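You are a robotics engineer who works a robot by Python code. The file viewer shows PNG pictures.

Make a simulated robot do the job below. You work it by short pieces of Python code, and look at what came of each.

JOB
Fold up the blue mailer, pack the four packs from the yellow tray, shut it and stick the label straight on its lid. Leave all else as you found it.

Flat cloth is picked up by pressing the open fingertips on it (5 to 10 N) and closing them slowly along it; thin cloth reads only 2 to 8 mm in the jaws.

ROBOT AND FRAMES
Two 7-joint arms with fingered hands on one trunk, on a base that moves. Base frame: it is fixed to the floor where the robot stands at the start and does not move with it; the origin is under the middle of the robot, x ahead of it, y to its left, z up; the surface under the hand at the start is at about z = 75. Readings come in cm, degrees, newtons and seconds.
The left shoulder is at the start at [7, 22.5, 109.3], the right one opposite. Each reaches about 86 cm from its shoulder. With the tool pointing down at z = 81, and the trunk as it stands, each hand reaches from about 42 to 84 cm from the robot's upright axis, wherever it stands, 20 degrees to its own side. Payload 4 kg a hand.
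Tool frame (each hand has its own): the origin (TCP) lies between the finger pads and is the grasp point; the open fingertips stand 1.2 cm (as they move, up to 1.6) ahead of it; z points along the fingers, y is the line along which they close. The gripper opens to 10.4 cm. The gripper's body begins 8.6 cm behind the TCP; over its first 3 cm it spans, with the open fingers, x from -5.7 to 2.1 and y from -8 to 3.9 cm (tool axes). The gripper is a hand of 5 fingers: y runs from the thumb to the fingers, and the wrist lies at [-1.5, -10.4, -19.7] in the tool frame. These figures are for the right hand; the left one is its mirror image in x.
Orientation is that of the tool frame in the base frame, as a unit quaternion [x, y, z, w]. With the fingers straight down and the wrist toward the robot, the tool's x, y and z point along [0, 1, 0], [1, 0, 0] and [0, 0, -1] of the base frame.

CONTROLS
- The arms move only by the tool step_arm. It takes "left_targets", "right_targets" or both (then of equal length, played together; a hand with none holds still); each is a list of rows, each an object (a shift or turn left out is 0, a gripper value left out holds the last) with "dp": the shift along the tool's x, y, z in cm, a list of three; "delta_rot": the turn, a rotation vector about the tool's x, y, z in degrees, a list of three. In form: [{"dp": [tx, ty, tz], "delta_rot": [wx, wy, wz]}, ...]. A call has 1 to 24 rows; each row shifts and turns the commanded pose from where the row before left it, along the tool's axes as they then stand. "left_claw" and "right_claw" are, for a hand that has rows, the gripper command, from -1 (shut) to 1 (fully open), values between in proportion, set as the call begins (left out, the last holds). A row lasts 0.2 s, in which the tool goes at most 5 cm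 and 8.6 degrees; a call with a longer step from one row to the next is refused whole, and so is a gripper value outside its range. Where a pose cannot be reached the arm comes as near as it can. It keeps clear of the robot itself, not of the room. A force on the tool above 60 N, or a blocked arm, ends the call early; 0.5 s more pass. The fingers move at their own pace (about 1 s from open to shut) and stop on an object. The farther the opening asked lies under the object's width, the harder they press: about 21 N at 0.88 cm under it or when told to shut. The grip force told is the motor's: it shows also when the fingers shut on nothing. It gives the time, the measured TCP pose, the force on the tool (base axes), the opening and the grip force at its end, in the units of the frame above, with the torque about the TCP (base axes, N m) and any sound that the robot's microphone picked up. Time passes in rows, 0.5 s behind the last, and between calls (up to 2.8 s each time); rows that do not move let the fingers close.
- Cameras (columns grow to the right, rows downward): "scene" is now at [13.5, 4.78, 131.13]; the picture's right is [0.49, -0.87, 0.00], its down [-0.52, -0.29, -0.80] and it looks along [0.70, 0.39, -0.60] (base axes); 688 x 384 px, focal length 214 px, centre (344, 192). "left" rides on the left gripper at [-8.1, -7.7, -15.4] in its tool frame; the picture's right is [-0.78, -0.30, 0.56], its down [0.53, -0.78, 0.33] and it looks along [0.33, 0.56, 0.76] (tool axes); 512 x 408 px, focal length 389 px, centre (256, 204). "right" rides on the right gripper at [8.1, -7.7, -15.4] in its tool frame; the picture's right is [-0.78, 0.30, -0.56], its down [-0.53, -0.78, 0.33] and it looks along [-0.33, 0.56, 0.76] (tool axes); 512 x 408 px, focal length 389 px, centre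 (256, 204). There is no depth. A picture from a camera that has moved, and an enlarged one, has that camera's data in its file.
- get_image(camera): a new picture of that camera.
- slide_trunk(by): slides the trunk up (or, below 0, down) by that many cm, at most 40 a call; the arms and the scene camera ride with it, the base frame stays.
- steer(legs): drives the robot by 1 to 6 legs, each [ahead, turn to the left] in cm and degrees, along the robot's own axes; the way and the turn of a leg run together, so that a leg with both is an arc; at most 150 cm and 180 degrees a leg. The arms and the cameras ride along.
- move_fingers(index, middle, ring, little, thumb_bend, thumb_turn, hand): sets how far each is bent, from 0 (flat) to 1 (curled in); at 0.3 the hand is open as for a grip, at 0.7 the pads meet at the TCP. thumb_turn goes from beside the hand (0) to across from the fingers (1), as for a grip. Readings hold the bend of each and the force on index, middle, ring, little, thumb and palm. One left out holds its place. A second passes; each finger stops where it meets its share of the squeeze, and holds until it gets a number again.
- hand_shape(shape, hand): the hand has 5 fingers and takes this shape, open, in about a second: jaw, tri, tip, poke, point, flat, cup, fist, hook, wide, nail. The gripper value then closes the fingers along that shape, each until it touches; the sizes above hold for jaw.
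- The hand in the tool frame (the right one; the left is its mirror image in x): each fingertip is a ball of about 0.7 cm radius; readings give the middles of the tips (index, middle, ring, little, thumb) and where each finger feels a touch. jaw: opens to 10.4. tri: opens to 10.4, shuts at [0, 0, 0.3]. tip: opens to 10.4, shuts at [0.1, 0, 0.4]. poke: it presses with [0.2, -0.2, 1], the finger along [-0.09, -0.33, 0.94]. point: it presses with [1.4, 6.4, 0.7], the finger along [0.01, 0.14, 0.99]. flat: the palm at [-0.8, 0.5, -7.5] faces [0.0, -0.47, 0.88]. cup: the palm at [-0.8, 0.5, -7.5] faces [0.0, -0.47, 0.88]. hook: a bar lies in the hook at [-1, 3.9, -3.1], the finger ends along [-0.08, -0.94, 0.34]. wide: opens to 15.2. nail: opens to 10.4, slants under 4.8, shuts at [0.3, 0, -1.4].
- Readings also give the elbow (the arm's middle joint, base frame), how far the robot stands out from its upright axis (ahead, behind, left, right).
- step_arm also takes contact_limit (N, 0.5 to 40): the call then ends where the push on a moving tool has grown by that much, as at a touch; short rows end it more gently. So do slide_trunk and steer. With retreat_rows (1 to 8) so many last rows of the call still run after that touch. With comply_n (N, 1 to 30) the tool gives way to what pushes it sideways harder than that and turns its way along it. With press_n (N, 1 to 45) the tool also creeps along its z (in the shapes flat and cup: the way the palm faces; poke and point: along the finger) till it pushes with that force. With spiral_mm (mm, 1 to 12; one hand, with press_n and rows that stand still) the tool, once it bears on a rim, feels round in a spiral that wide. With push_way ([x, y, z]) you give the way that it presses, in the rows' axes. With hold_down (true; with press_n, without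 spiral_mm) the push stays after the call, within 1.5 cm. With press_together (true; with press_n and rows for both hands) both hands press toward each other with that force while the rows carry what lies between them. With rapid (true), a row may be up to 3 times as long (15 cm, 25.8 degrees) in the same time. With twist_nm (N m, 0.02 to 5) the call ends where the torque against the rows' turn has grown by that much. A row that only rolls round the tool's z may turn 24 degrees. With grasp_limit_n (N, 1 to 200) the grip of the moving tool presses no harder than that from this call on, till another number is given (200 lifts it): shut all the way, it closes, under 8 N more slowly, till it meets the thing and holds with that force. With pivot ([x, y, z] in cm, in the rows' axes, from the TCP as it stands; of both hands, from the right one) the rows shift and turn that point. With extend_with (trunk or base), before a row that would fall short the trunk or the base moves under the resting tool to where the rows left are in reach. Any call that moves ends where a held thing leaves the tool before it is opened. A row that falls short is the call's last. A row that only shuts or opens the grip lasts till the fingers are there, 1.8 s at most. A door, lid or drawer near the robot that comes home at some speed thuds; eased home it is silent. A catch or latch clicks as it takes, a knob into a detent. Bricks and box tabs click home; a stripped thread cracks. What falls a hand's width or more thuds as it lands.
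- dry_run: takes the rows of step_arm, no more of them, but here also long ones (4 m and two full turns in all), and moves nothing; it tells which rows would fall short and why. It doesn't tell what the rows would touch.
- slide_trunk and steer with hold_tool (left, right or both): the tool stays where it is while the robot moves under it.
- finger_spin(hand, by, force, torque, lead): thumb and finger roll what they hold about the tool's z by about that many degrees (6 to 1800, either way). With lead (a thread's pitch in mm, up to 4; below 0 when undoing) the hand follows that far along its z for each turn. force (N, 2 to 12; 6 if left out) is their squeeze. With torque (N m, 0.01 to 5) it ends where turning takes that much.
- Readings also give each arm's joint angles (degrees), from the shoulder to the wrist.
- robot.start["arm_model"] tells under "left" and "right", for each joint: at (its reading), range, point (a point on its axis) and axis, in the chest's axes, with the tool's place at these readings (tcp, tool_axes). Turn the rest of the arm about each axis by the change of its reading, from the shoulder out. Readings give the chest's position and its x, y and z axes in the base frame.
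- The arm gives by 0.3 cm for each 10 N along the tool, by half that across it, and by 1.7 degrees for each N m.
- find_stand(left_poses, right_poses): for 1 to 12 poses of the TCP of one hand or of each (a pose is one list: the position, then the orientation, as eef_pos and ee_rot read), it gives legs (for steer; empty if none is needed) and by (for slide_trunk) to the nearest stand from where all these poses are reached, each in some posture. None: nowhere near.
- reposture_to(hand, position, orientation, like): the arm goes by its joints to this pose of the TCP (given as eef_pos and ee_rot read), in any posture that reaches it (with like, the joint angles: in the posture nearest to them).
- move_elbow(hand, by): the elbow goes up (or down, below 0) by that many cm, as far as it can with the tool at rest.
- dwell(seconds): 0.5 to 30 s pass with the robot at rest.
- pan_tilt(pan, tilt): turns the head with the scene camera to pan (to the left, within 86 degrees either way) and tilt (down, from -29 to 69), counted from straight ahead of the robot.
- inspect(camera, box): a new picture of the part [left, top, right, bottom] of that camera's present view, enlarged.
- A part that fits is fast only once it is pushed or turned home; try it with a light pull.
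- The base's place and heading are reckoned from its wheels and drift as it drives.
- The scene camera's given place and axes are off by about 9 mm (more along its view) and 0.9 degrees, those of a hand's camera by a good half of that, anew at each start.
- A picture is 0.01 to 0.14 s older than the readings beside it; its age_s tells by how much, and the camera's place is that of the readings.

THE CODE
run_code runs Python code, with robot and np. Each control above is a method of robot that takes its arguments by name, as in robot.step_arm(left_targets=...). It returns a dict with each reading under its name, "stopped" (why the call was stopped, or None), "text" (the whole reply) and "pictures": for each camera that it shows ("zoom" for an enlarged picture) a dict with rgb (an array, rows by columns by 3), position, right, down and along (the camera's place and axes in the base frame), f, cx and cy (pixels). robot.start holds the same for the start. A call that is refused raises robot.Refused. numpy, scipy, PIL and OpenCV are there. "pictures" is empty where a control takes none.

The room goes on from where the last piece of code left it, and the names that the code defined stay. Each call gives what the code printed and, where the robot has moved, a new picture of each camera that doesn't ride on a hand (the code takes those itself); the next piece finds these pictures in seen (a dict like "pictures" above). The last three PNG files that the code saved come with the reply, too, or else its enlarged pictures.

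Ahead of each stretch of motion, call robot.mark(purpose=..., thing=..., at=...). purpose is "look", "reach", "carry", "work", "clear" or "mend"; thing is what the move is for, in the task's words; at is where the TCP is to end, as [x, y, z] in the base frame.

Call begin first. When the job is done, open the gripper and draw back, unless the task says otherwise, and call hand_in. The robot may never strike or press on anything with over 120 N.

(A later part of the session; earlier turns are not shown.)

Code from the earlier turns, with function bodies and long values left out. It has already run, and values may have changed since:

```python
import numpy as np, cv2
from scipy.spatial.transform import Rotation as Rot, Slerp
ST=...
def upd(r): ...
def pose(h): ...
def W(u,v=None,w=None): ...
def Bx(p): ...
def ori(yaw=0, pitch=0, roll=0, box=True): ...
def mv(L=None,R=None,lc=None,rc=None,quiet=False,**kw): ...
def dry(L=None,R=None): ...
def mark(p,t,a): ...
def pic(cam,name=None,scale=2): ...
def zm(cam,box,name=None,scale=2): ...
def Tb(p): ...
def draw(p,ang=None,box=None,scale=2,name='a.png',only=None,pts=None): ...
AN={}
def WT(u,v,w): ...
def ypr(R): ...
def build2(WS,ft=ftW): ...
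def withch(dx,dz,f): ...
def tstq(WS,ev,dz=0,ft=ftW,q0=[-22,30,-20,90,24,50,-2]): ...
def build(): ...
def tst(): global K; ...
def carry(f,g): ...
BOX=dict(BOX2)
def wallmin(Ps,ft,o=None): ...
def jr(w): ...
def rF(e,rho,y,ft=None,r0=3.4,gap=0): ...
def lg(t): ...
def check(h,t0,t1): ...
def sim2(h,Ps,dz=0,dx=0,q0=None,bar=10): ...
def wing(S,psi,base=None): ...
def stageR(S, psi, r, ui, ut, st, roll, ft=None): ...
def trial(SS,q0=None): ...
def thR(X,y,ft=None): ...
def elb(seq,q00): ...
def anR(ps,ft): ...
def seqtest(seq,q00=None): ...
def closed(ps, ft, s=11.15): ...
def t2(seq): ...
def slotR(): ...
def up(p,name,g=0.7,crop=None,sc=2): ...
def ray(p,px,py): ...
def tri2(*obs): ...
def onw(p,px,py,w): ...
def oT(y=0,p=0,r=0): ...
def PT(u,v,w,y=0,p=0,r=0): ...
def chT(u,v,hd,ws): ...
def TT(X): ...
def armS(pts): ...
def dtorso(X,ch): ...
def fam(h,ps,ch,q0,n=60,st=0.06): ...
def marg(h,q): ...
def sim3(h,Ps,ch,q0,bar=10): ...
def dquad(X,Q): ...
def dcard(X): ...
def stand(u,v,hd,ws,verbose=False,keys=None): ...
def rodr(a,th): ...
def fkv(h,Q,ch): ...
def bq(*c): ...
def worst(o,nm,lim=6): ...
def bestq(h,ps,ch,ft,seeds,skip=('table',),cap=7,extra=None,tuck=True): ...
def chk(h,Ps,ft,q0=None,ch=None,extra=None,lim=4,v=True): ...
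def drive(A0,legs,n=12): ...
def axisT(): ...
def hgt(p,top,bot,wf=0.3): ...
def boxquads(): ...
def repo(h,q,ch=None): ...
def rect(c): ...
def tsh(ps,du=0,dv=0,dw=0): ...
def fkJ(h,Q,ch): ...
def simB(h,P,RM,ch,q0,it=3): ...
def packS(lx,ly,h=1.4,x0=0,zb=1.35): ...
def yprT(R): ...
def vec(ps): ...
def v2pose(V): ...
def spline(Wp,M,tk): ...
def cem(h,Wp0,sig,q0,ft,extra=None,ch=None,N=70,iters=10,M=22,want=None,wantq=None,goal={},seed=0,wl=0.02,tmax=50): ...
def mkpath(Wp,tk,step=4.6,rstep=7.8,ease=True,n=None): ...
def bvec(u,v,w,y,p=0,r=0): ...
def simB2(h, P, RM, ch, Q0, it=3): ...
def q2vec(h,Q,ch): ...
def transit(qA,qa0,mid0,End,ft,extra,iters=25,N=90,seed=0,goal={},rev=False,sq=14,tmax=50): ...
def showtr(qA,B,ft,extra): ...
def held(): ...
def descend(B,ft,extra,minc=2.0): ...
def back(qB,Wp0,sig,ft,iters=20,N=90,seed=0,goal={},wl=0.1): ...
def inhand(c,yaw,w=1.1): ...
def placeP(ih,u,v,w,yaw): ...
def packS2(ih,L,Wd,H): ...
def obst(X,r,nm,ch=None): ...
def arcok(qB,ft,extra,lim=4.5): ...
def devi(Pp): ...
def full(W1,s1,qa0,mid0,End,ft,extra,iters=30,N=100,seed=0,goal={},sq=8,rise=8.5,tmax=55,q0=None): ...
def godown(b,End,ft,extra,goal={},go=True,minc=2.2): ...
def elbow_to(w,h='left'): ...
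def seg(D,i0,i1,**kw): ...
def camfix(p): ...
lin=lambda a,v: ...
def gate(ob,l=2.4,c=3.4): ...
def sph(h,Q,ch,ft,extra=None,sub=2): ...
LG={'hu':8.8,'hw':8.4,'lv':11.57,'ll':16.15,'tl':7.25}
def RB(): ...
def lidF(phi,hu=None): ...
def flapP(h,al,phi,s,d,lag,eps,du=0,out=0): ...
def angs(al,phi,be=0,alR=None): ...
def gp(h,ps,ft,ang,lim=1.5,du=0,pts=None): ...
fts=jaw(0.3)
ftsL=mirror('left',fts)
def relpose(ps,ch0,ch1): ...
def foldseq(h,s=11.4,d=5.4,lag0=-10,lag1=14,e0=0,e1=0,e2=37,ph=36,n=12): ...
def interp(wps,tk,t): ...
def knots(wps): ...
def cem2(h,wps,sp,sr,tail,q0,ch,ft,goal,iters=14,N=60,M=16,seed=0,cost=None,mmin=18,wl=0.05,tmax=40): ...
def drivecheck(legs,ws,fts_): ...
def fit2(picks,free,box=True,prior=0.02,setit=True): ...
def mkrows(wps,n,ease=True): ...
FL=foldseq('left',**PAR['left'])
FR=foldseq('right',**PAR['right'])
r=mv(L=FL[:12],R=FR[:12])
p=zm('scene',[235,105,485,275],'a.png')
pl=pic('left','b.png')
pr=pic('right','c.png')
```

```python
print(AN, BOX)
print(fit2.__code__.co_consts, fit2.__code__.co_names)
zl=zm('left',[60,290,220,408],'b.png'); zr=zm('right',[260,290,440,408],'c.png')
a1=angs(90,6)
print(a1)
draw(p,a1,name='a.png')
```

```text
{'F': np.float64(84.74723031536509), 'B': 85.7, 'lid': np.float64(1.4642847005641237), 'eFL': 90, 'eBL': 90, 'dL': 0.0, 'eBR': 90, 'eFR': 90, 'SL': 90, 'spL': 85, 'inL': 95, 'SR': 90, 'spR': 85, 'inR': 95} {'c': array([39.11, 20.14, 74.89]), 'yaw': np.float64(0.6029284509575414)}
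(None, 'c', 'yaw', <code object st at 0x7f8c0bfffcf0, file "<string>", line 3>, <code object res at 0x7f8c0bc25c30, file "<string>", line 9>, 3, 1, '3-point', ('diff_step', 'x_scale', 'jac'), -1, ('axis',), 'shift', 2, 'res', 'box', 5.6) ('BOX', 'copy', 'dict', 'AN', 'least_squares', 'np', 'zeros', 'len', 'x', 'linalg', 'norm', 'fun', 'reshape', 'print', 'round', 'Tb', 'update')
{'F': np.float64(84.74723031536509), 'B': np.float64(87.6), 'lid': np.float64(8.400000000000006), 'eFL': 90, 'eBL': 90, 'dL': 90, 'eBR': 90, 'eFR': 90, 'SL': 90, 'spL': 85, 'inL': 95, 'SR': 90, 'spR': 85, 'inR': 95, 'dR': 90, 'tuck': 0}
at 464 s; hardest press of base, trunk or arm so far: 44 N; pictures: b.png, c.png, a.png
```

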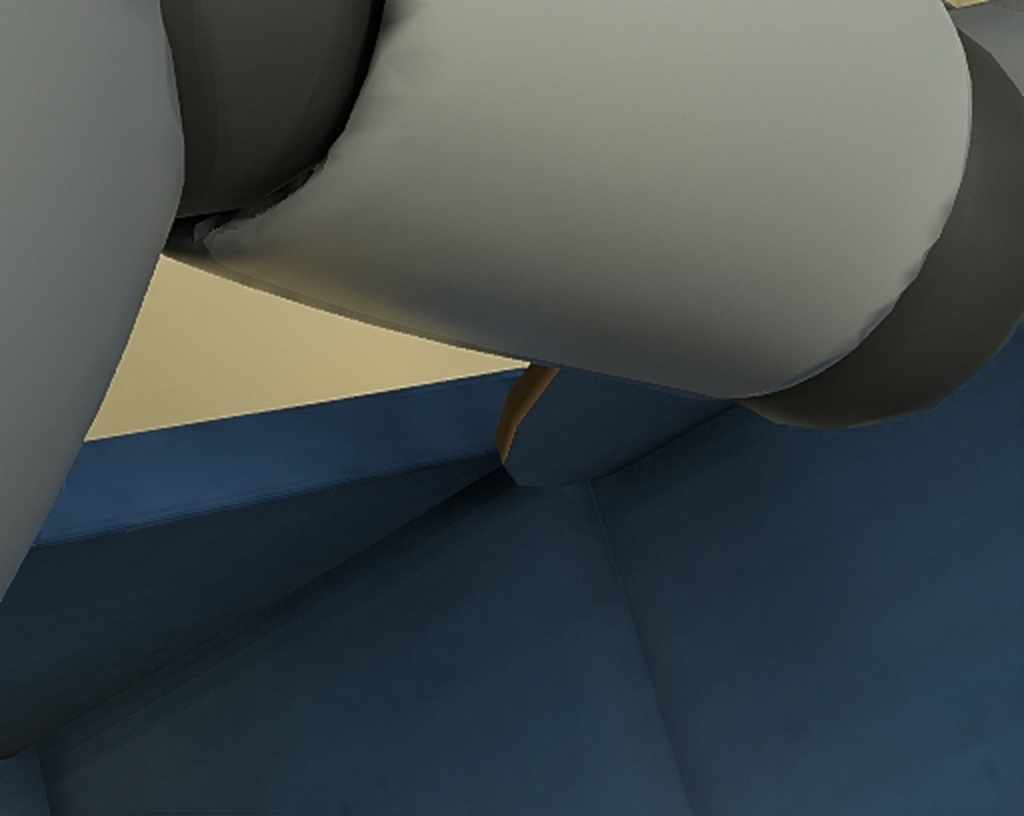

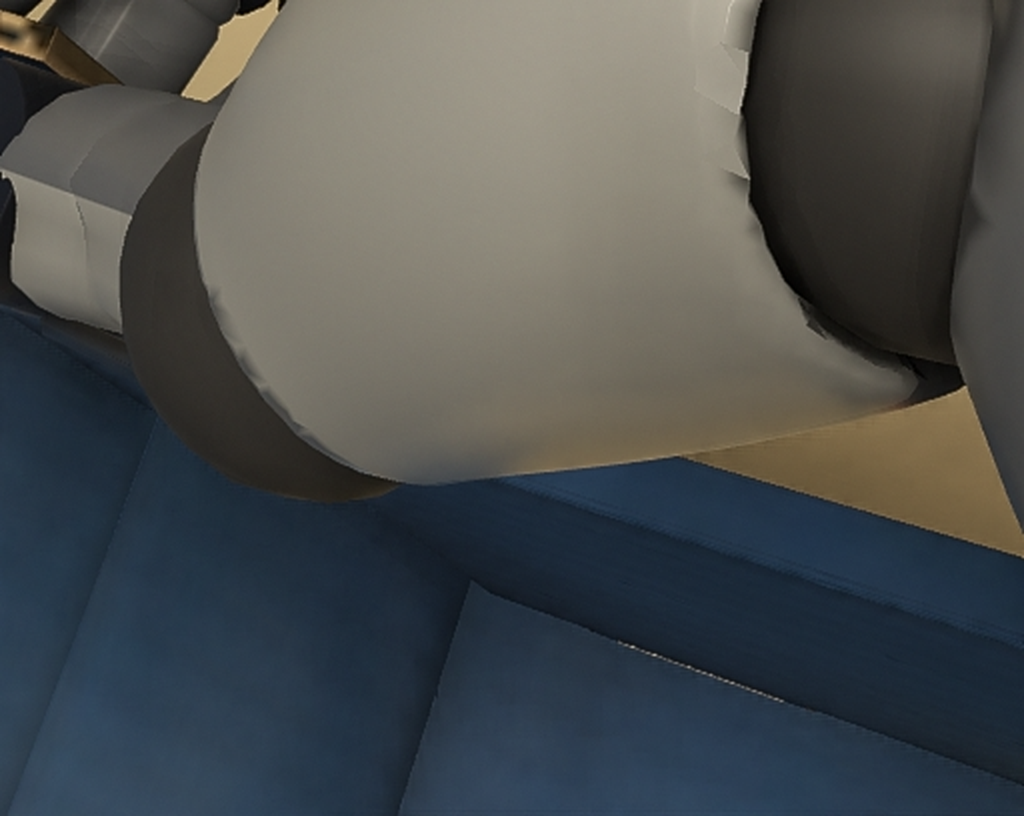

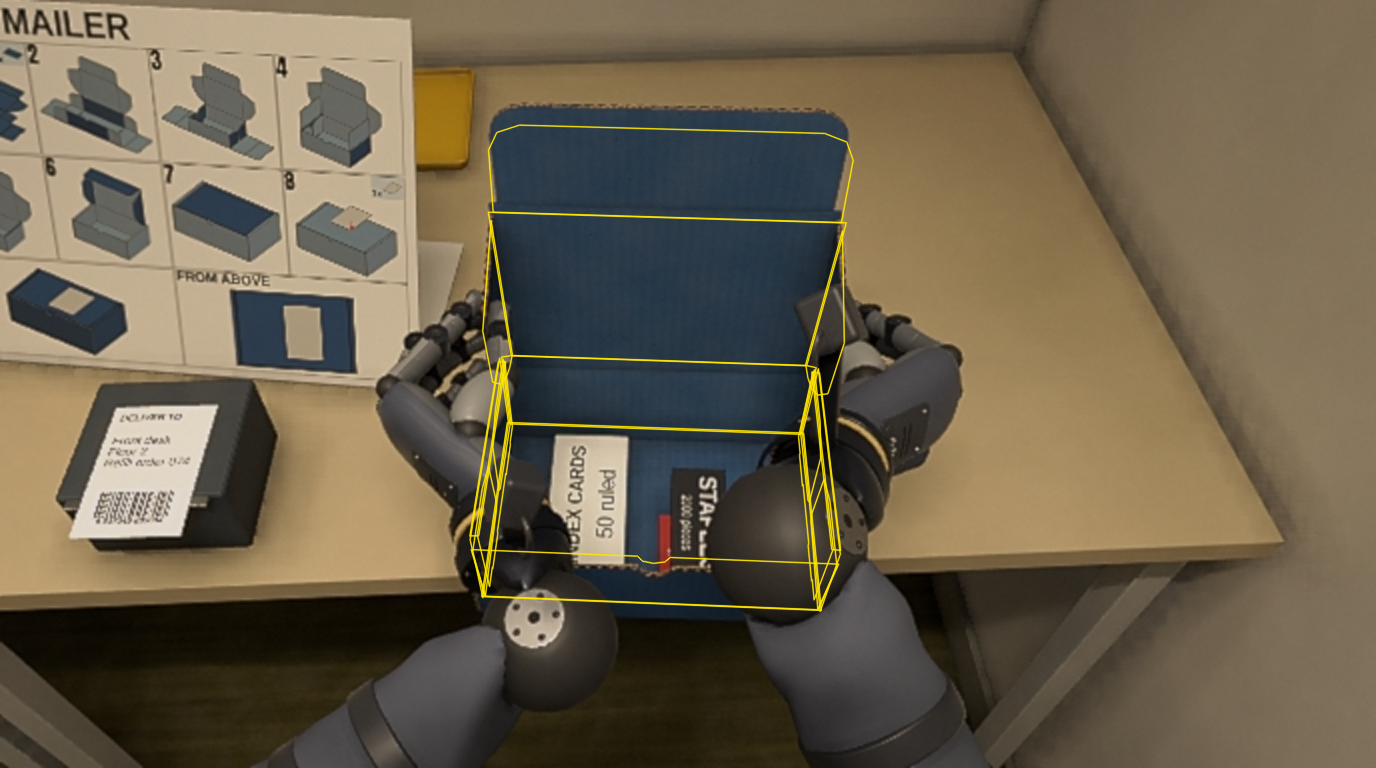

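```python
for (a,b,w) in [((557,424),(556,435),4.5),((627,426),(628,436),4.5),((723,460),(725,470),4.0),((671,459),(672,469),4.0),((650,563),(654,575),7.5)]:
    A=onw(p,a[0],a[1],w); B_=onw(p,b[0],b[1],w)
    print(np.round(A,2),np.round(B_,2))
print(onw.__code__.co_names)
up(p,'a.png',0.6,crop=(220,30,460,330),sc=4) if False else None
z=zm('scene',[305,120,405,245],'a.png')
print(z['rgb'].shape)
draw(pl,a1,name='b.png');draw(pr,a1,name='c.png')
```

```text
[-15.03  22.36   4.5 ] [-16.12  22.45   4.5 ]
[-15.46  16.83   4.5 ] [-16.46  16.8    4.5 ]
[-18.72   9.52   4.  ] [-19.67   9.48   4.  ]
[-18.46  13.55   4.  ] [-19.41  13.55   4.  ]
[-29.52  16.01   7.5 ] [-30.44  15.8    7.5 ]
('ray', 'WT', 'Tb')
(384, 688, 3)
at 464 s; hardest press of base, trunk or arm so far: 44 N; pictures: a.png, b.png, c.png
```

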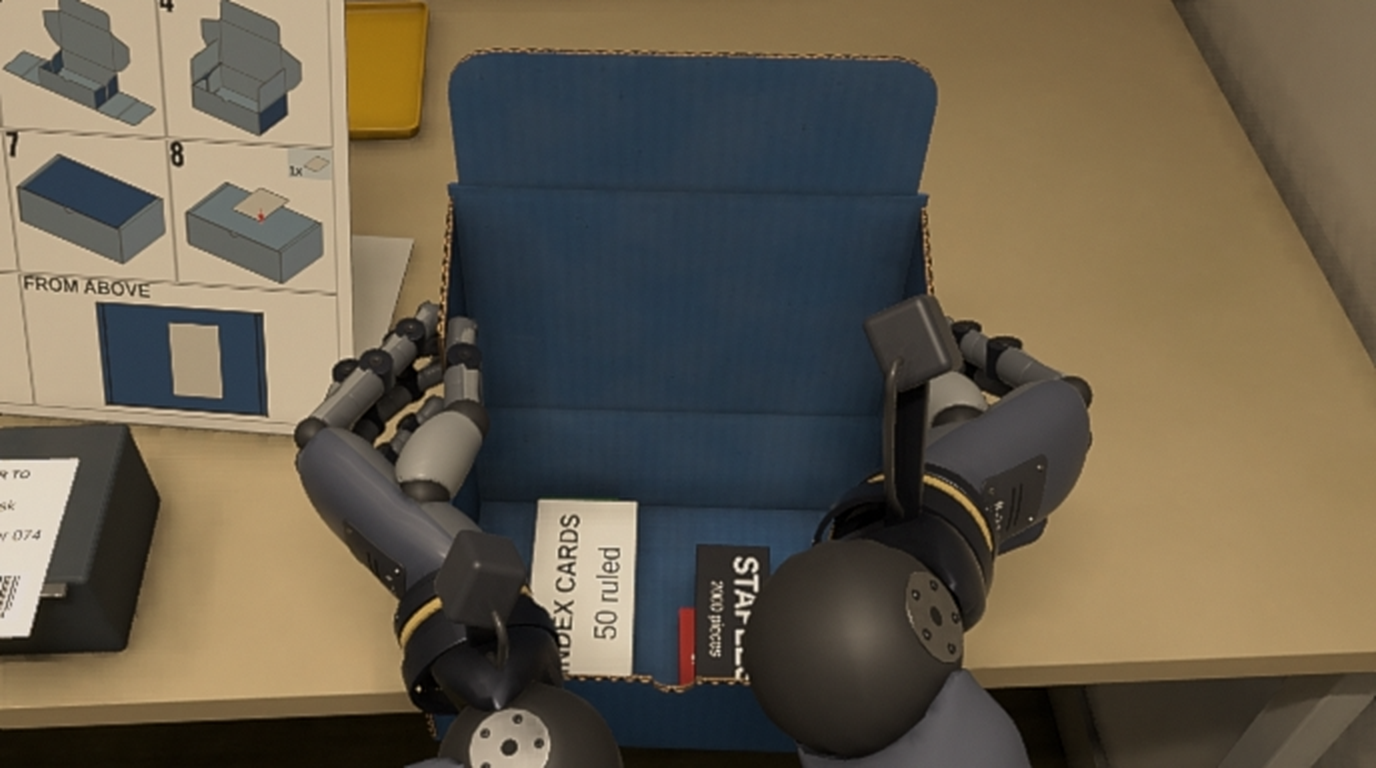

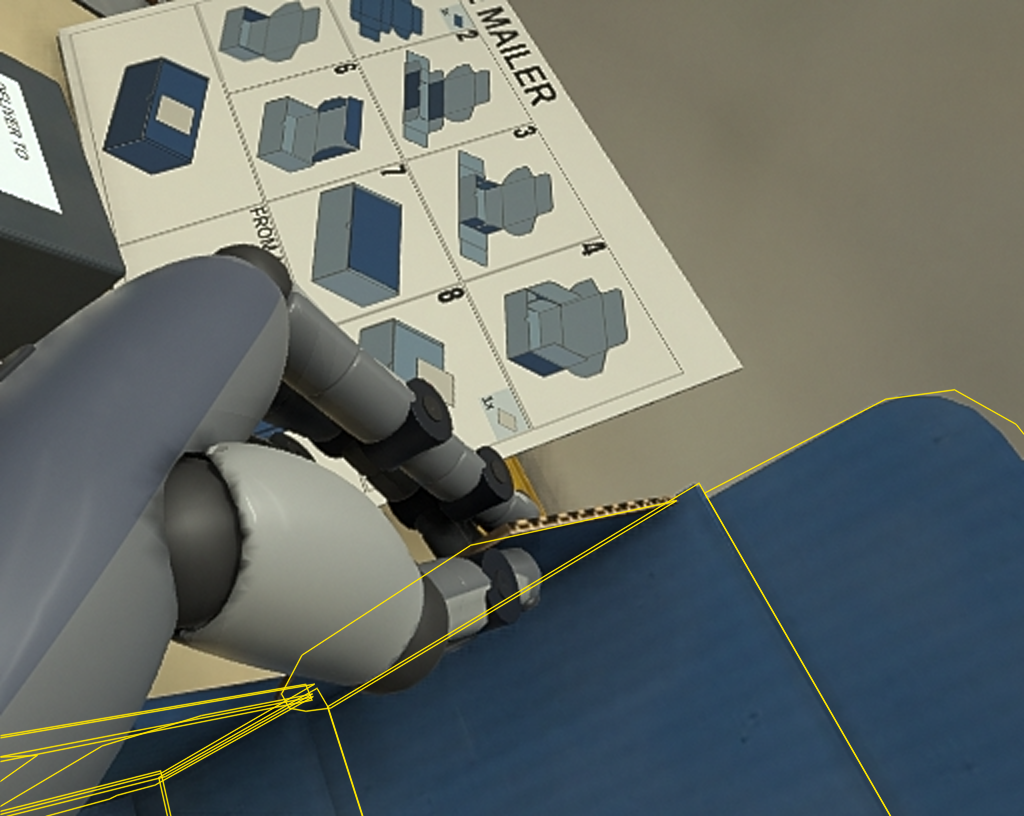

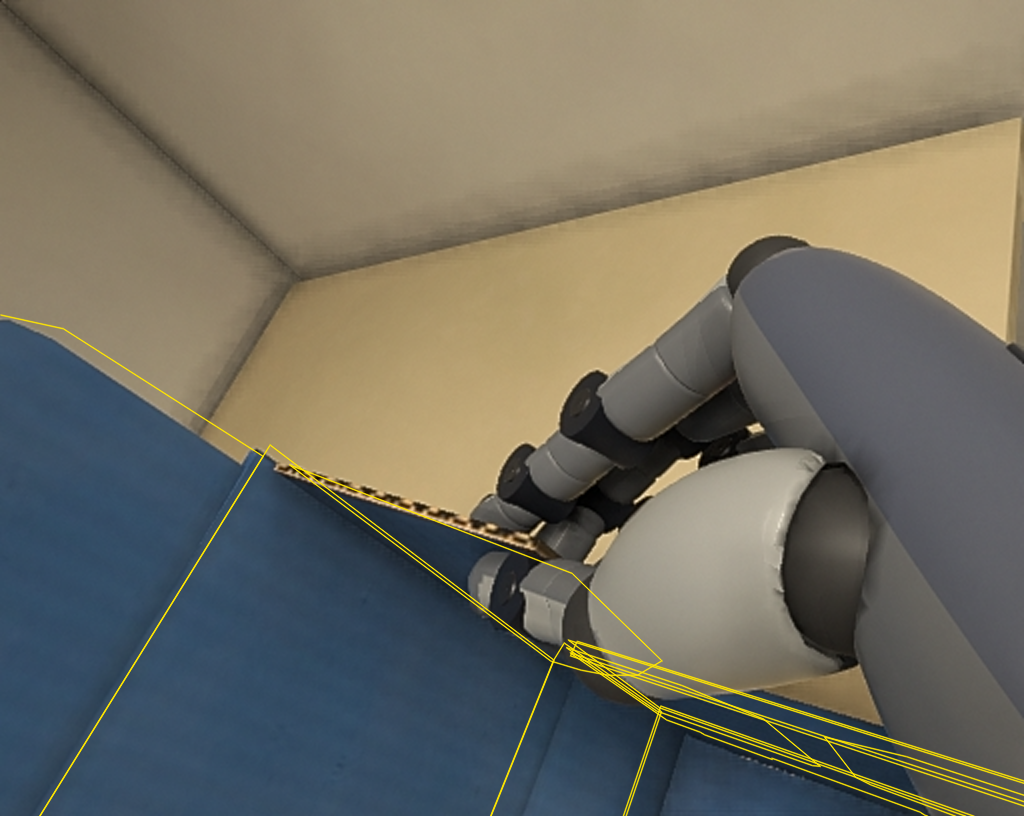

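```python
c0=Tb(BOX['c']); print(c0)
BOX['c']=WT(c0[0]-1.0,c0[1]+0.0,c0[2]) if WT.__code__.co_argcount>=3 else WT(np.array(c0)+[-1,0,0])
print(Tb(BOX['c']), Bx(pose('left')[0]), Bx(pose('right')[0]))
def leverP(h,phi,du,v,L,R):
    psi=np.radians(26+phi); sg=1 if h=='left' else -1
    return (W(8.5-L*np.sin(psi)+du,sg*v,8.4+L*np.cos(psi)),R)
RLq=FL[11][1]; RRq=FR[11][1]
seq=[(1.5,0,11.4),(4,0,11.25),(8,0,11.25),(13,0.1,11.25),(18,0.4,11.3)]
TL=[leverP('left',a,b,c,12.5,RLq) for a,b,c in seq]; TR=[leverP('right',a,b,c,12.65,RRq) for a,b,c in seq]
for a,b in zip(TL,TR): print(np.round(Bx(a[0]),2),np.round(Bx(b[0]),2))
dry(TL,TR)
mark('work','lid of the blue mailer, by its dust flaps',TL[-1][0])
r=mv(L=TL,R=TR,grasp_limit_n=6)
p=zm('scene',[235,105,485,275],'a.png')
pl=pic('left','b.png'); pr=pic('right','c.png')
```

```text
[-20.57  14.98   0.  ]
[-21.57  14.98   0.  ] [ 2.86 12.   19.82] [  2.97 -11.64  20.01]
[ 2.73 11.4  19.49] [  2.66 -11.4   19.62]
[ 2.25 11.25 19.23] [  2.17 -11.25  19.36]
[ 1.51 11.25 18.76] [  1.43 -11.25  18.89]
[ 0.73 11.25 18.11] [  0.64 -11.25  18.23]
[ 0.22 11.3  17.39] [  0.11 -11.3   17.5 ]
dry: every row is in reach
clock: 465.7 | left_touch: [[-0.58, 0.02, 0.64], [1.15, -0.12, 0.6], [2.85, -0.36, 0.21], -, [0.0, -0.63, 0.04]] | right_touch: [[0.66, -0.02, 0.47], [-1.18, -0.12, 0.5], [-2.72, -0.1, 0.26], -, [0.01, -0.39, 0.23]] | left joints allow a turn about the tool's z of: [360.0, -80.0] | right joints allow a turn about the tool's z of: [40.0, -360.0] | hardest press of base, trunk or arm so far: 44 N | stops so far: 1  
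  left box [ 0.14 11.11 17.6 ] F [-3.   1.6  4.2] M [0.04, -0.08, 0.01] w 0.0 ff [5.3, 0.7, 2.4, 0.1, 6.2, 0.0] elb [-1.73, 49.67, 88.19] q [10.6, 13.6, -56.0, 102.7, 104.7, 79.4, -5.1]
  right box [  0.1  -11.5   17.77] F [-2.7 -2.2  6.9] M [-0.05, -0.04, -0.03] w 0.01 ff [5.5, 1.3, 1.2, 0.1, 6.1, 0.0] elb [-2.01, -6.14, 86.85] q [3.5, 10.1, -38.6, 120.4, -53.5, -84.5, 140.3]
at 466 s; hardest press of base, trunk or arm so far: 44 N; pictures: scene, a.png, b.png, c.png
```

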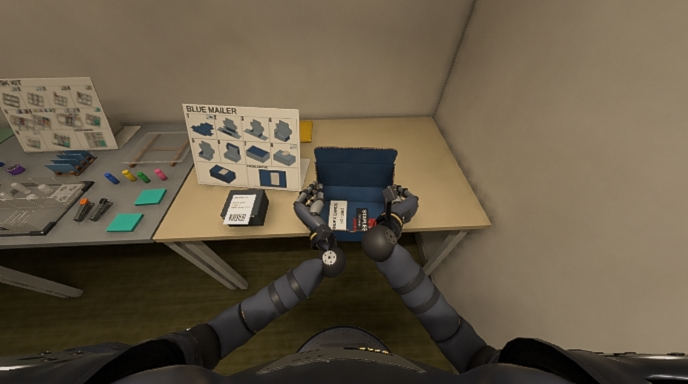

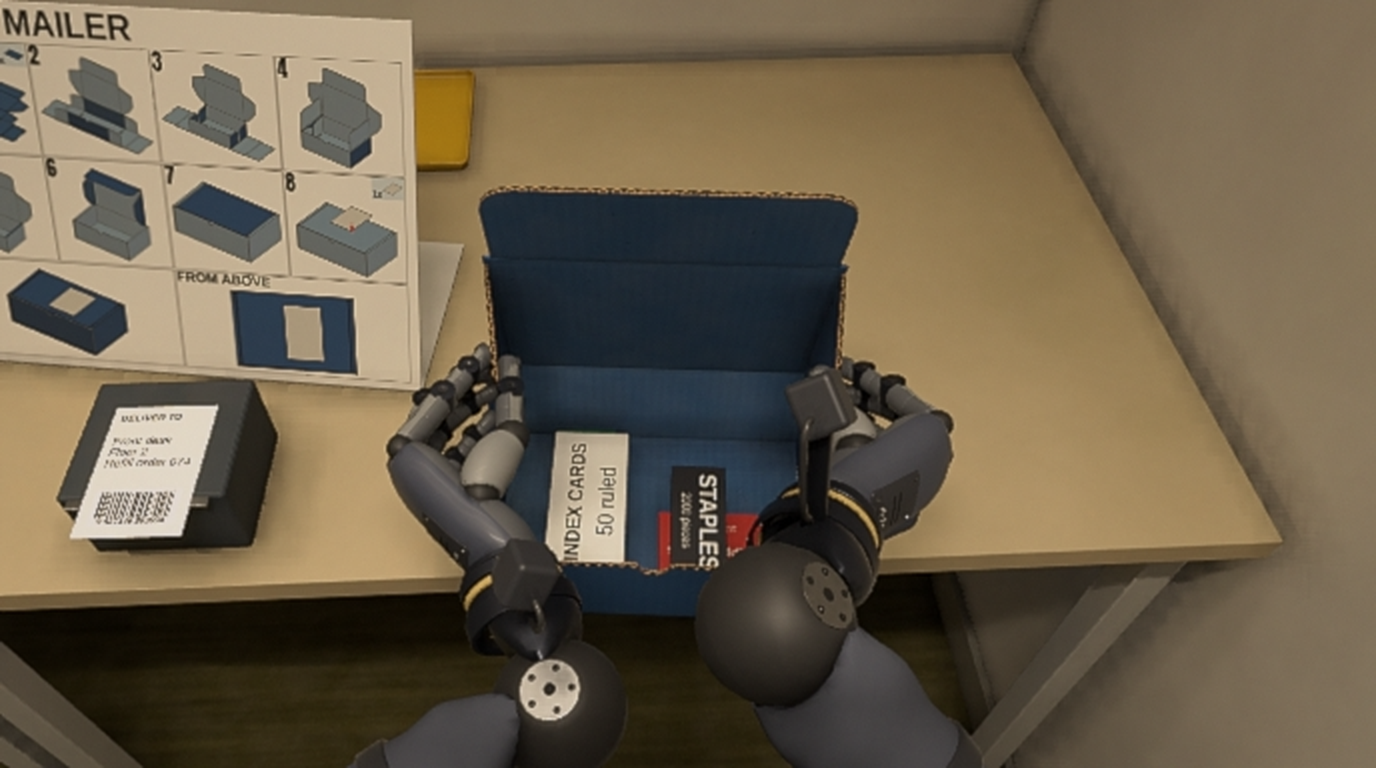

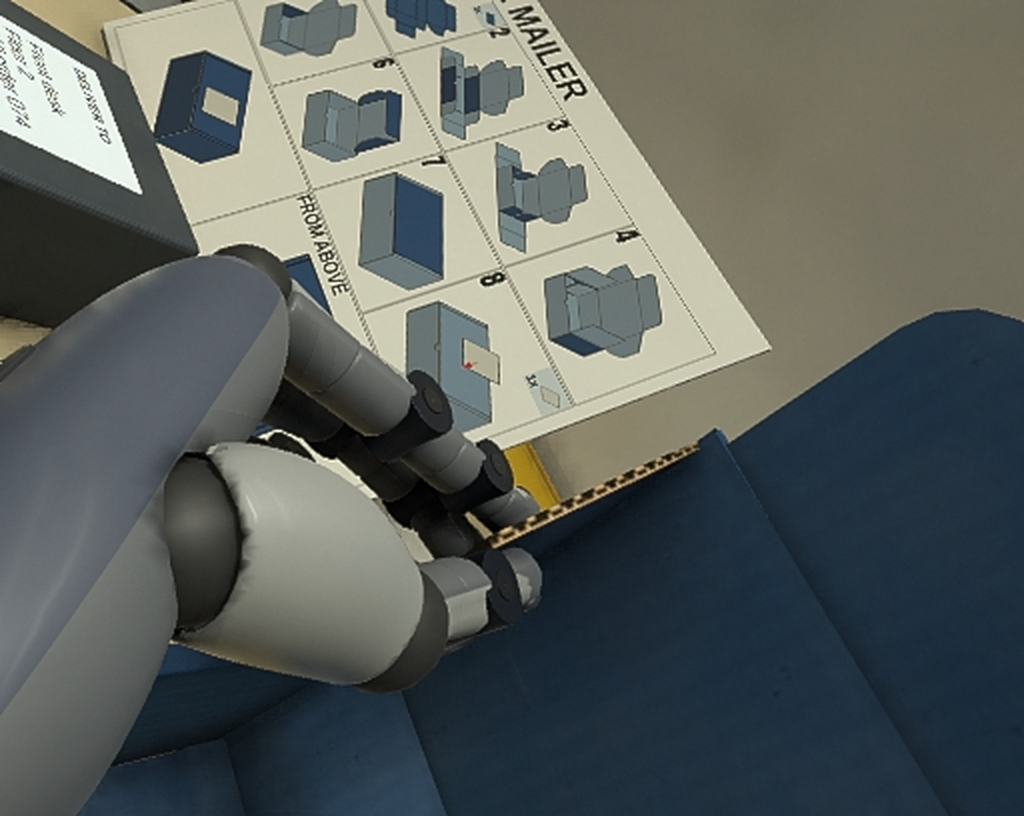

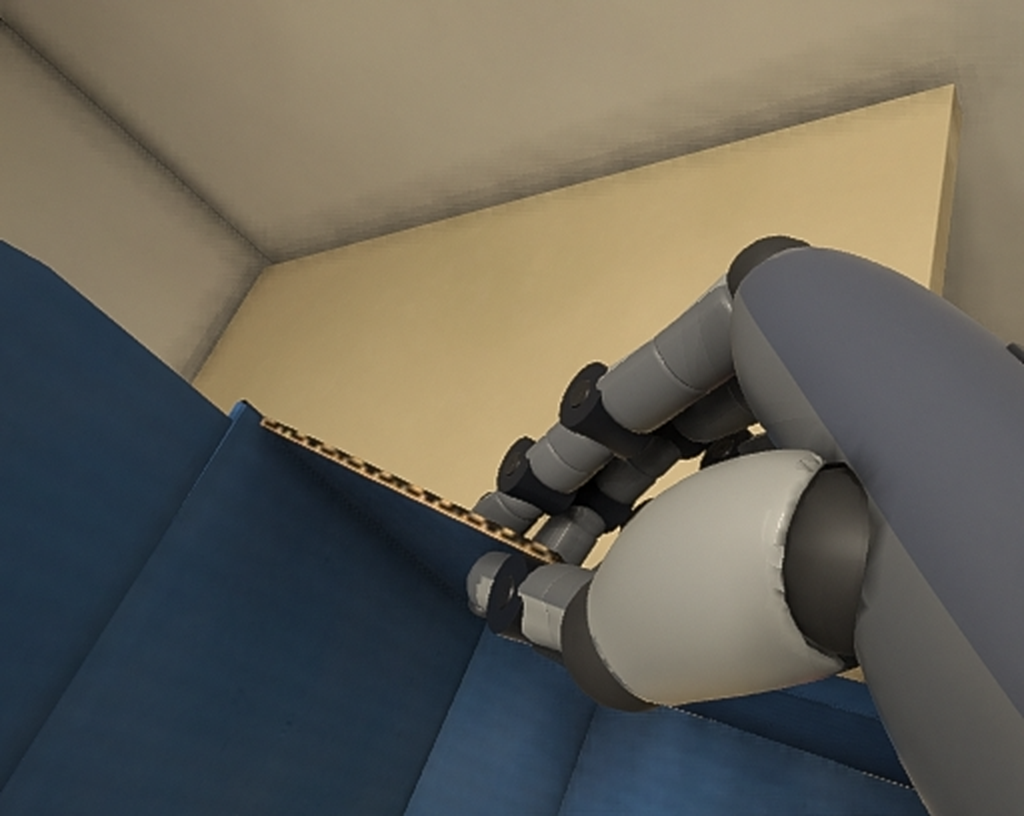

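```python
seq=[(21,0.4,11.3),(25,0.6,11.35),(29,1.1,11.4),(32,2.0,11.4),(34.5,3.2,11.4),(36,4.5,11.4),(36,5.5,11.4),(36,6.0,11.4)]
TL=[leverP('left',a,b,c+0.1,12.55,RLq) for a,b,c in seq]; TR=[leverP('right',a,b,c,12.7,RRq) for a,b,c in seq]
for a,b in zip(TL,TR): print(np.round(Bx(a[0]),2),np.round(Bx(b[0]),2))
dry(TL,TR)
for h,F,ft in (('left',TL,ftsL),('right',TR,fts)):
    Q,ob,nm=chk(h,[pose(h)]+list(F),ft)
    gp(h,F[-1],ft,angs(90,36),lim=3,du=6)
```

```text
[-0.28 11.4  16.96] [ -0.39 -11.3   17.06]
[-0.65 11.45 16.3 ] [ -0.77 -11.35  16.39]
[-0.68 11.5  15.6 ] [ -0.8  -11.4   15.68]
[-0.14 11.5  15.05] [ -0.27 -11.4   15.13]
[ 0.78 11.5  14.58] [  0.65 -11.4   14.65]
[ 1.92 11.5  14.29] [  1.79 -11.4   14.36]
[ 2.92 11.5  14.29] [  2.79 -11.4   14.36]
[ 3.42 11.5  14.29] [  3.29 -11.4   14.36]
dry: every row is in reach
left err 0.0 marg 35 q [14.0, 12.0, -55.0, 92.0, 106.0, 76.0, 1.0] E [-57.0, 47.0, 13.0] | F -0.0(palm@7) L -0.1(palm@8)
right err 0.0 marg 23 q [7.0, 11.0, -38.0, 111.0, -51.0, -81.0, 145.0] E [-62.0, -8.0, 12.0] | R 1.9(little@6)
at 466 s; hardest press of base, trunk or arm so far: 44 N; pictures: scene
```

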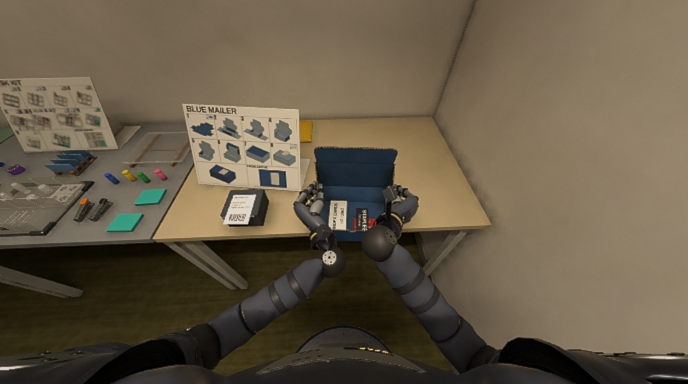

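```python
def pitched(R,deg):
    ax=ori(0,0,0).apply([1,0,0])  # box +v
    return Rot.from_rotvec(np.radians(deg)*ax)*R
print(ori(0,0,0).apply([1,0,0]), RLq.apply([0,0,1]), pitched(RLq,10).apply([0,0,1]), FL[-1][1].apply([0,0,1]))
for dg in (0,4,8,12):
    P_=(TL[-1][0],pitched(RLq,dg)); print(dg,gp('left',P_,ftsL,angs(90,36),lim=3,du=6))
print(gp('right',TR[-1],fts,angs(90,36),lim=3,du=6))
n=len(seq)
TL=[leverP('left',a,b,c+0.1,12.55,pitched(RLq,min(7,7*(i+1)/5))) for i,(a,b,c) in enumerate(seq)]
dry(TL,TR)
Q,ob,nm=chk('left',[pose('left')]+list(TL),ftsL)
for (a,b,c),P_ in zip(seq,TL): print(a,b,gp('left',P_,ftsL,angs(90,a),lim=3,du=b))
```

```text
[-0.01  1.    0.  ] [ 0.98 -0.2   0.05] [ 0.97 -0.2  -0.12] [ 0.98 -0.2  -0.02]
0 F/little:2.3 F/palm:1.6 eFL/little:1.2 eFL/palm:1.7 eFL/ring:3.0 SL/little:0.8 SL/palm:1.8 SL/ring:2.4 spL/little:0.8 spL/palm:2.1 spL/ring:2.4 inL/little:0.9 inL/palm:2.5 inL/ring:2.4 dL/index:-0.1 dL/little:1.2 dL/middle:-0.1 dL/ring:0.1 dL/thumb:0.2
4 F/little:2.5 F/palm:2.1 eFL/little:1.3 eFL/palm:2.2 eFL/ring:2.9 SL/little:0.9 SL/palm:2.3 SL/ring:2.4 spL/little:0.9 spL/palm:2.6 spL/ring:2.4 inL/little:1.0 inL/palm:2.9 inL/ring:2.4 dL/index:-0.1 dL/little:1.4 dL/middle:-0.1 dL/ring:0.1 dL/thumb:0.2
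8 F/little:2.8 F/palm:2.6 eFL/little:1.4 eFL/palm:2.8 eFL/ring:2.9 SL/little:1.0 SL/palm:2.8 SL/ring:2.4 spL/little:1.0 spL/ring:2.4 inL/little:1.1 inL/ring:2.4 dL/index:-0.1 dL/little:1.6 dL/middle:-0.1 dL/ring:0.1 dL/thumb:0.2
12 eFL/little:1.5 eFL/ring:2.8 SL/little:1.2 SL/ring:2.4 spL/little:1.2 spL/ring:2.4 inL/little:1.2 inL/ring:2.4 dL/index:-0.1 dL/little:1.7 dL/middle:-0.1 dL/ring:0.1 dL/thumb:0.2
eFR/little:2.2 eFR/ring:2.9 SR/little:1.8 SR/ring:2.6 spR/little:1.8 spR/ring:2.5 inR/little:1.8 inR/ring:2.5 dR/index:-0.2 dR/little:2.1 dR/middle:-0.2 dR/ring:0.1 dR/thumb:0.3
dry: every row is in reach
left err 0.0 marg 35 q [13.0, 12.0, -53.0, 97.0, 113.0, 77.0, -9.0] E [-57.0, 47.0, 13.0] | F 1.2(palm@6) L 1.2(palm@8)
21 0.4 SL/palm:2.9 dL/index:-0.2 dL/little:0.6 dL/middle:-0.2 dL/ring:-0.0 dL/thumb:0.3
25 0.6 F/palm:2.9 SL/little:2.9 SL/palm:2.7 spL/little:2.9 spL/palm:2.9 inL/little:2.9 dL/index:-0.1 dL/little:0.8 dL/middle:-0.1 dL/ring:0.0 dL/thumb:0.2
29 1.1 F/palm:2.7 eFL/little:2.6 eFL/palm:2.8 SL/little:2.2 SL/palm:2.6 spL/little:2.2 spL/palm:2.8 inL/little:2.3 dL/index:-0.1 dL/little:1.1 dL/middle:-0.1 dL/ring:0.1 dL/thumb:0.2
32 2.0 F/palm:2.6 eFL/little:2.0 eFL/palm:2.7 SL/little:1.7 SL/palm:2.7 spL/little:1.7 spL/palm:2.9 inL/little:1.8 dL/index:-0.1 dL/little:1.3 dL/middle:-0.1 dL/ring:0.1 dL/thumb:0.2
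34.5 3.2 F/little:2.9 F/palm:2.6 eFL/little:1.6 eFL/palm:2.7 SL/little:1.3 SL/palm:2.7 SL/ring:2.7 spL/little:1.3 spL/palm:3.0 spL/ring:2.6 inL/little:1.4 inL/ring:2.6 dL/index:-0.1 dL/little:1.5 dL/middle:-0.1 dL/ring:0.1 dL/thumb:0.2
36 4.5 F/little:2.7 F/palm:2.5 eFL/little:1.3 eFL/palm:2.6 eFL/ring:2.9 SL/little:1.0 SL/palm:2.7 SL/ring:2.4 spL/little:1.0 spL/palm:3.0 spL/ring:2.4 inL/little:1.1 inL/ring:2.4 dL/index:-0.1 dL/little:1.5 dL/middle:-0.1 dL/ring:0.1 dL/thumb:0.2
36 5.5 F/little:2.7 F/palm:2.5 eFL/little:1.3 eFL/palm:2.6 eFL/ring:2.9 SL/little:1.0 SL/palm:2.7 SL/ring:2.4 spL/little:1.0 spL/palm:3.0 spL/ring:2.4 inL/little:1.1 inL/ring:2.4 dL/index:-0.1 dL/little:1.5 dL/middle:-0.1 dL/ring:0.1 dL/thumb:0.2
36 6.0 F/little:2.7 F/palm:2.5 eFL/little:1.3 eFL/palm:2.6 eFL/ring:2.9 SL/little:1.0 SL/palm:2.7 SL/ring:2.4 spL/little:1.0 spL/palm:3.0 spL/ring:2.4 inL/little:1.1 inL/ring:2.4 dL/index:-0.1 dL/little:1.5 dL/middle:-0.1 dL/ring:0.1 dL/thumb:0.2
at 466 s; hardest press of base, trunk or arm so far: 44 N; pictures: scene
```

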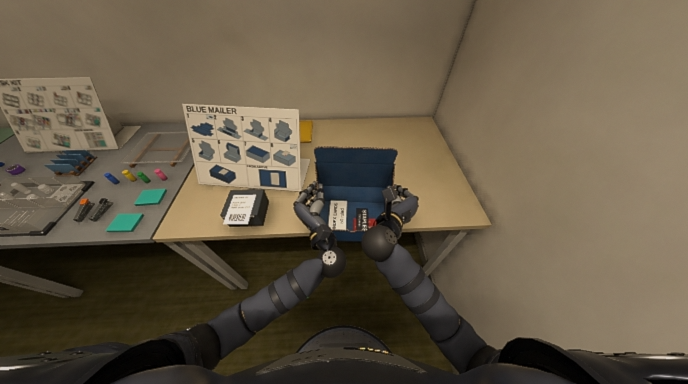

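```python
mark('work','lid of the blue mailer, by its dust flaps',TL[-1][0])
r=mv(L=TL,R=TR)
p=zm('scene',[235,105,485,275],'a.png')
pl=pic('left','b.png'); pr=pic('right','c.png')
```

```text
clock: 467.8 | left_touch: [[-0.72, 0.0, 0.57], [1.1, -0.13, 0.59], [2.54, -0.33, 0.27], -, [0.14, -0.49, 0.08]] | right_touch: [[0.56, 0.0, 0.52], [-1.0, -0.06, 0.55], -, -, [-0.1, -0.38, 0.11]] | left joints allow a turn about the tool's z of: [360.0, -70.0] | right joints allow a turn about the tool's z of: [50.0, -360.0] | hardest press of base, trunk or arm so far: 44 N | stops so far: 1  
  left box [ 3.65 11.33 14.01] F [-2.3  1.8  1.3] M [0.04, -0.06, 0.04] w 0.0 ff [5.4, 0.5, 1.5, 0.0, 5.5, 0.1] elb [-0.35, 48.37, 87.89] q [12.5, 11.3, -52.3, 97.2, 112.8, 75.8, -9.0]
  right box [  3.11 -11.15  14.07] F [-0.5 -1.5  2.9] M [0.01, -0.01, -0.02] w 0.01 ff [5.1, 1.7, 0.0, 0.0, 4.7, 0.0] elb [-0.73, -5.82, 87.02] q [5.8, 9.7, -37.2, 111.5, -51.8, -79.8, 143.9]
at 468 s; hardest press of base, trunk or arm so far: 44 N; pictures: scene, a.png, b.png, c.png
```

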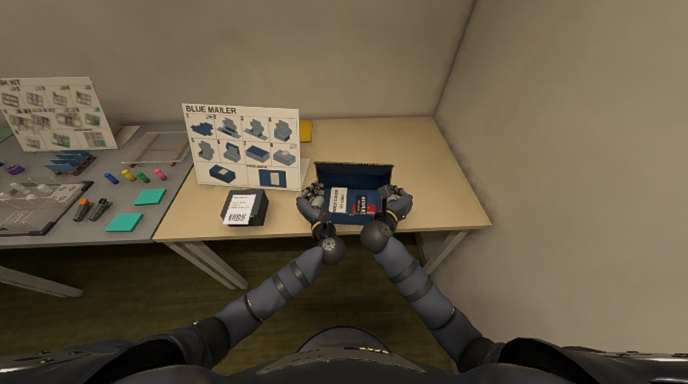

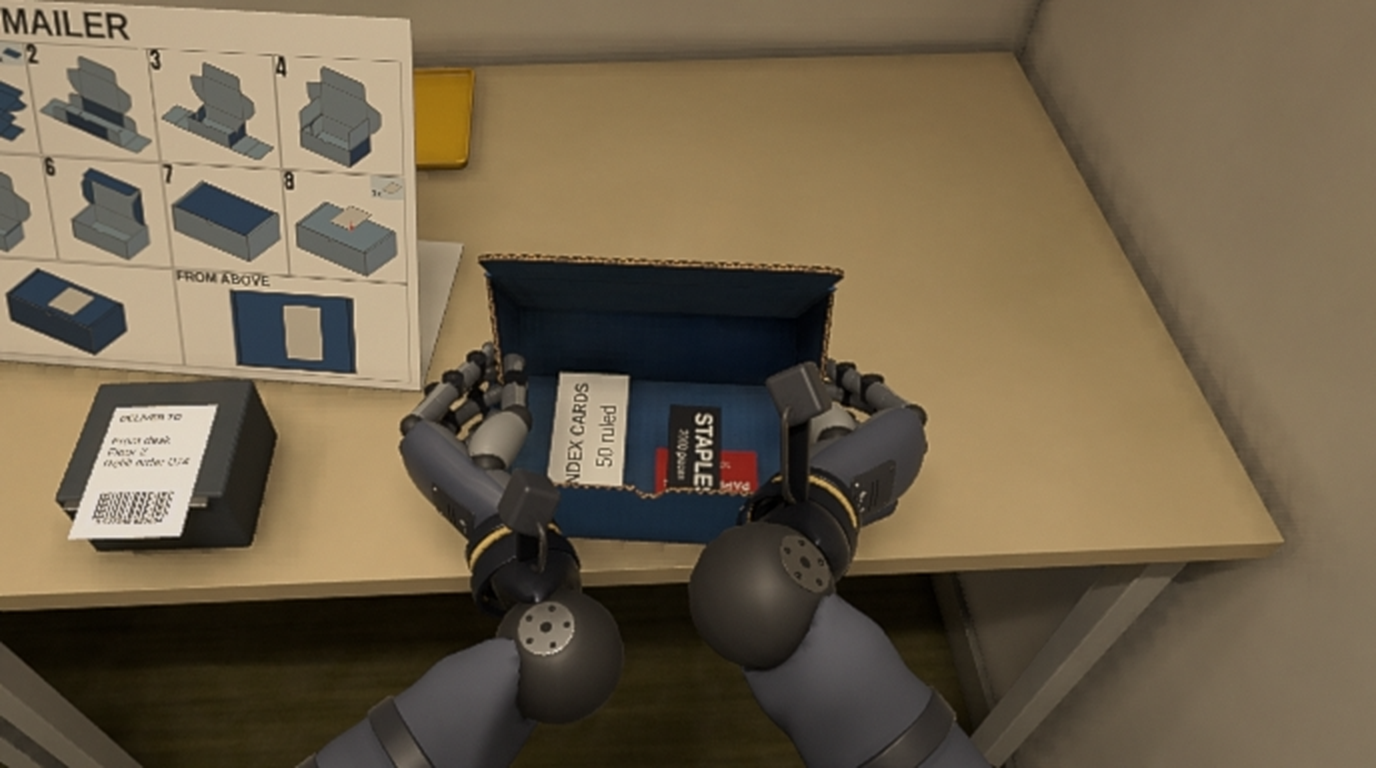

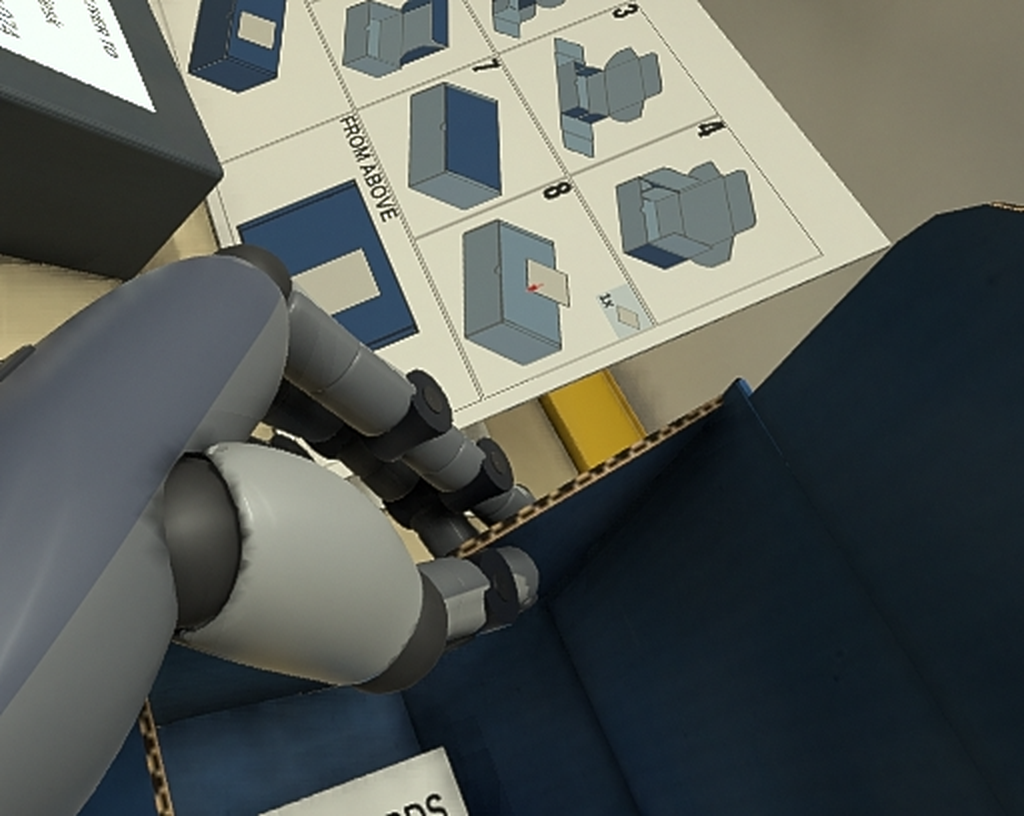

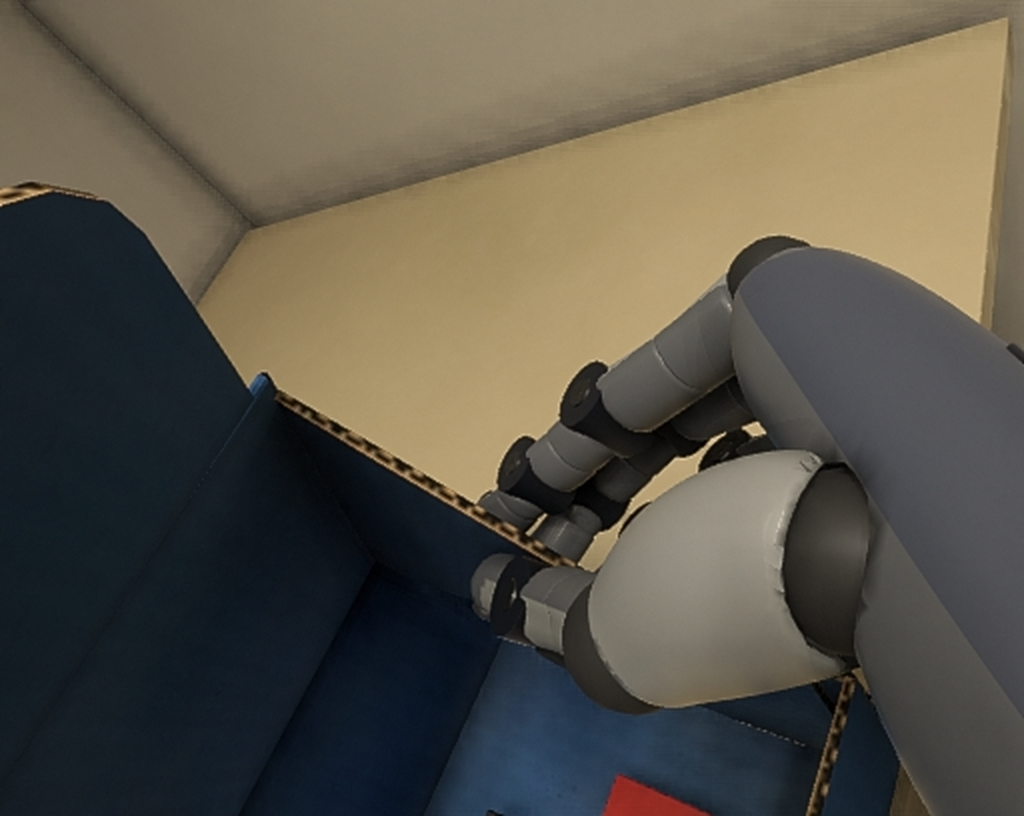

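```python
A=[];B_=[]
for (a,b,w) in [((557,424),(560,372),5.0),((627,426),(630,375),5.0),((723,460),(722,407),4.5),((671,459),(669,405),4.5),((650,563),(650,497),7.4),((763,508),(758,452),2.2)]:
    A.append(onw(p,a[0],a[1],w)); B_.append(onw(p,b[0],b[1],w))
A=np.array(A)[:,:2];B_=np.array(B_)[:,:2]
print(np.round(B_-A,2))
def rigid(A,B):
    a=A-A.mean(0);b=B-B.mean(0)
    th=np.arctan2((a[:,0]*b[:,1]-a[:,1]*b[:,0]).sum(),(a*b).sum())
    Rm=np.array([[np.cos(th),-np.sin(th)],[np.sin(th),np.cos(th)]])
    return th,Rm,B.mean(0)-Rm@A.mean(0)
th,Rm,t=rigid(A,B_); cn=Rm@np.array([-20.57,14.98])+t
print(np.degrees(th),cn)
BOX['c']=WT(cn[0],cn[1],0); BOX['yaw']=0.6029+np.degrees(th)
a1=angs(91,37)
draw(p,a1,name='a.png');draw(pl,a1,name='b.png');draw(pr,a1,name='c.png')
```

```text
[[ 5.4  -0.27]
 [ 5.26 -0.51]
 [ 5.22 -0.51]
 [ 5.34 -0.26]
 [ 5.31 -0.35]
 [ 5.31 -0.34]]
-0.27222009724537743 [-15.26  14.61]
at 468 s; hardest press of base, trunk or arm so far: 44 N; pictures: a.png, b.png, c.png
```

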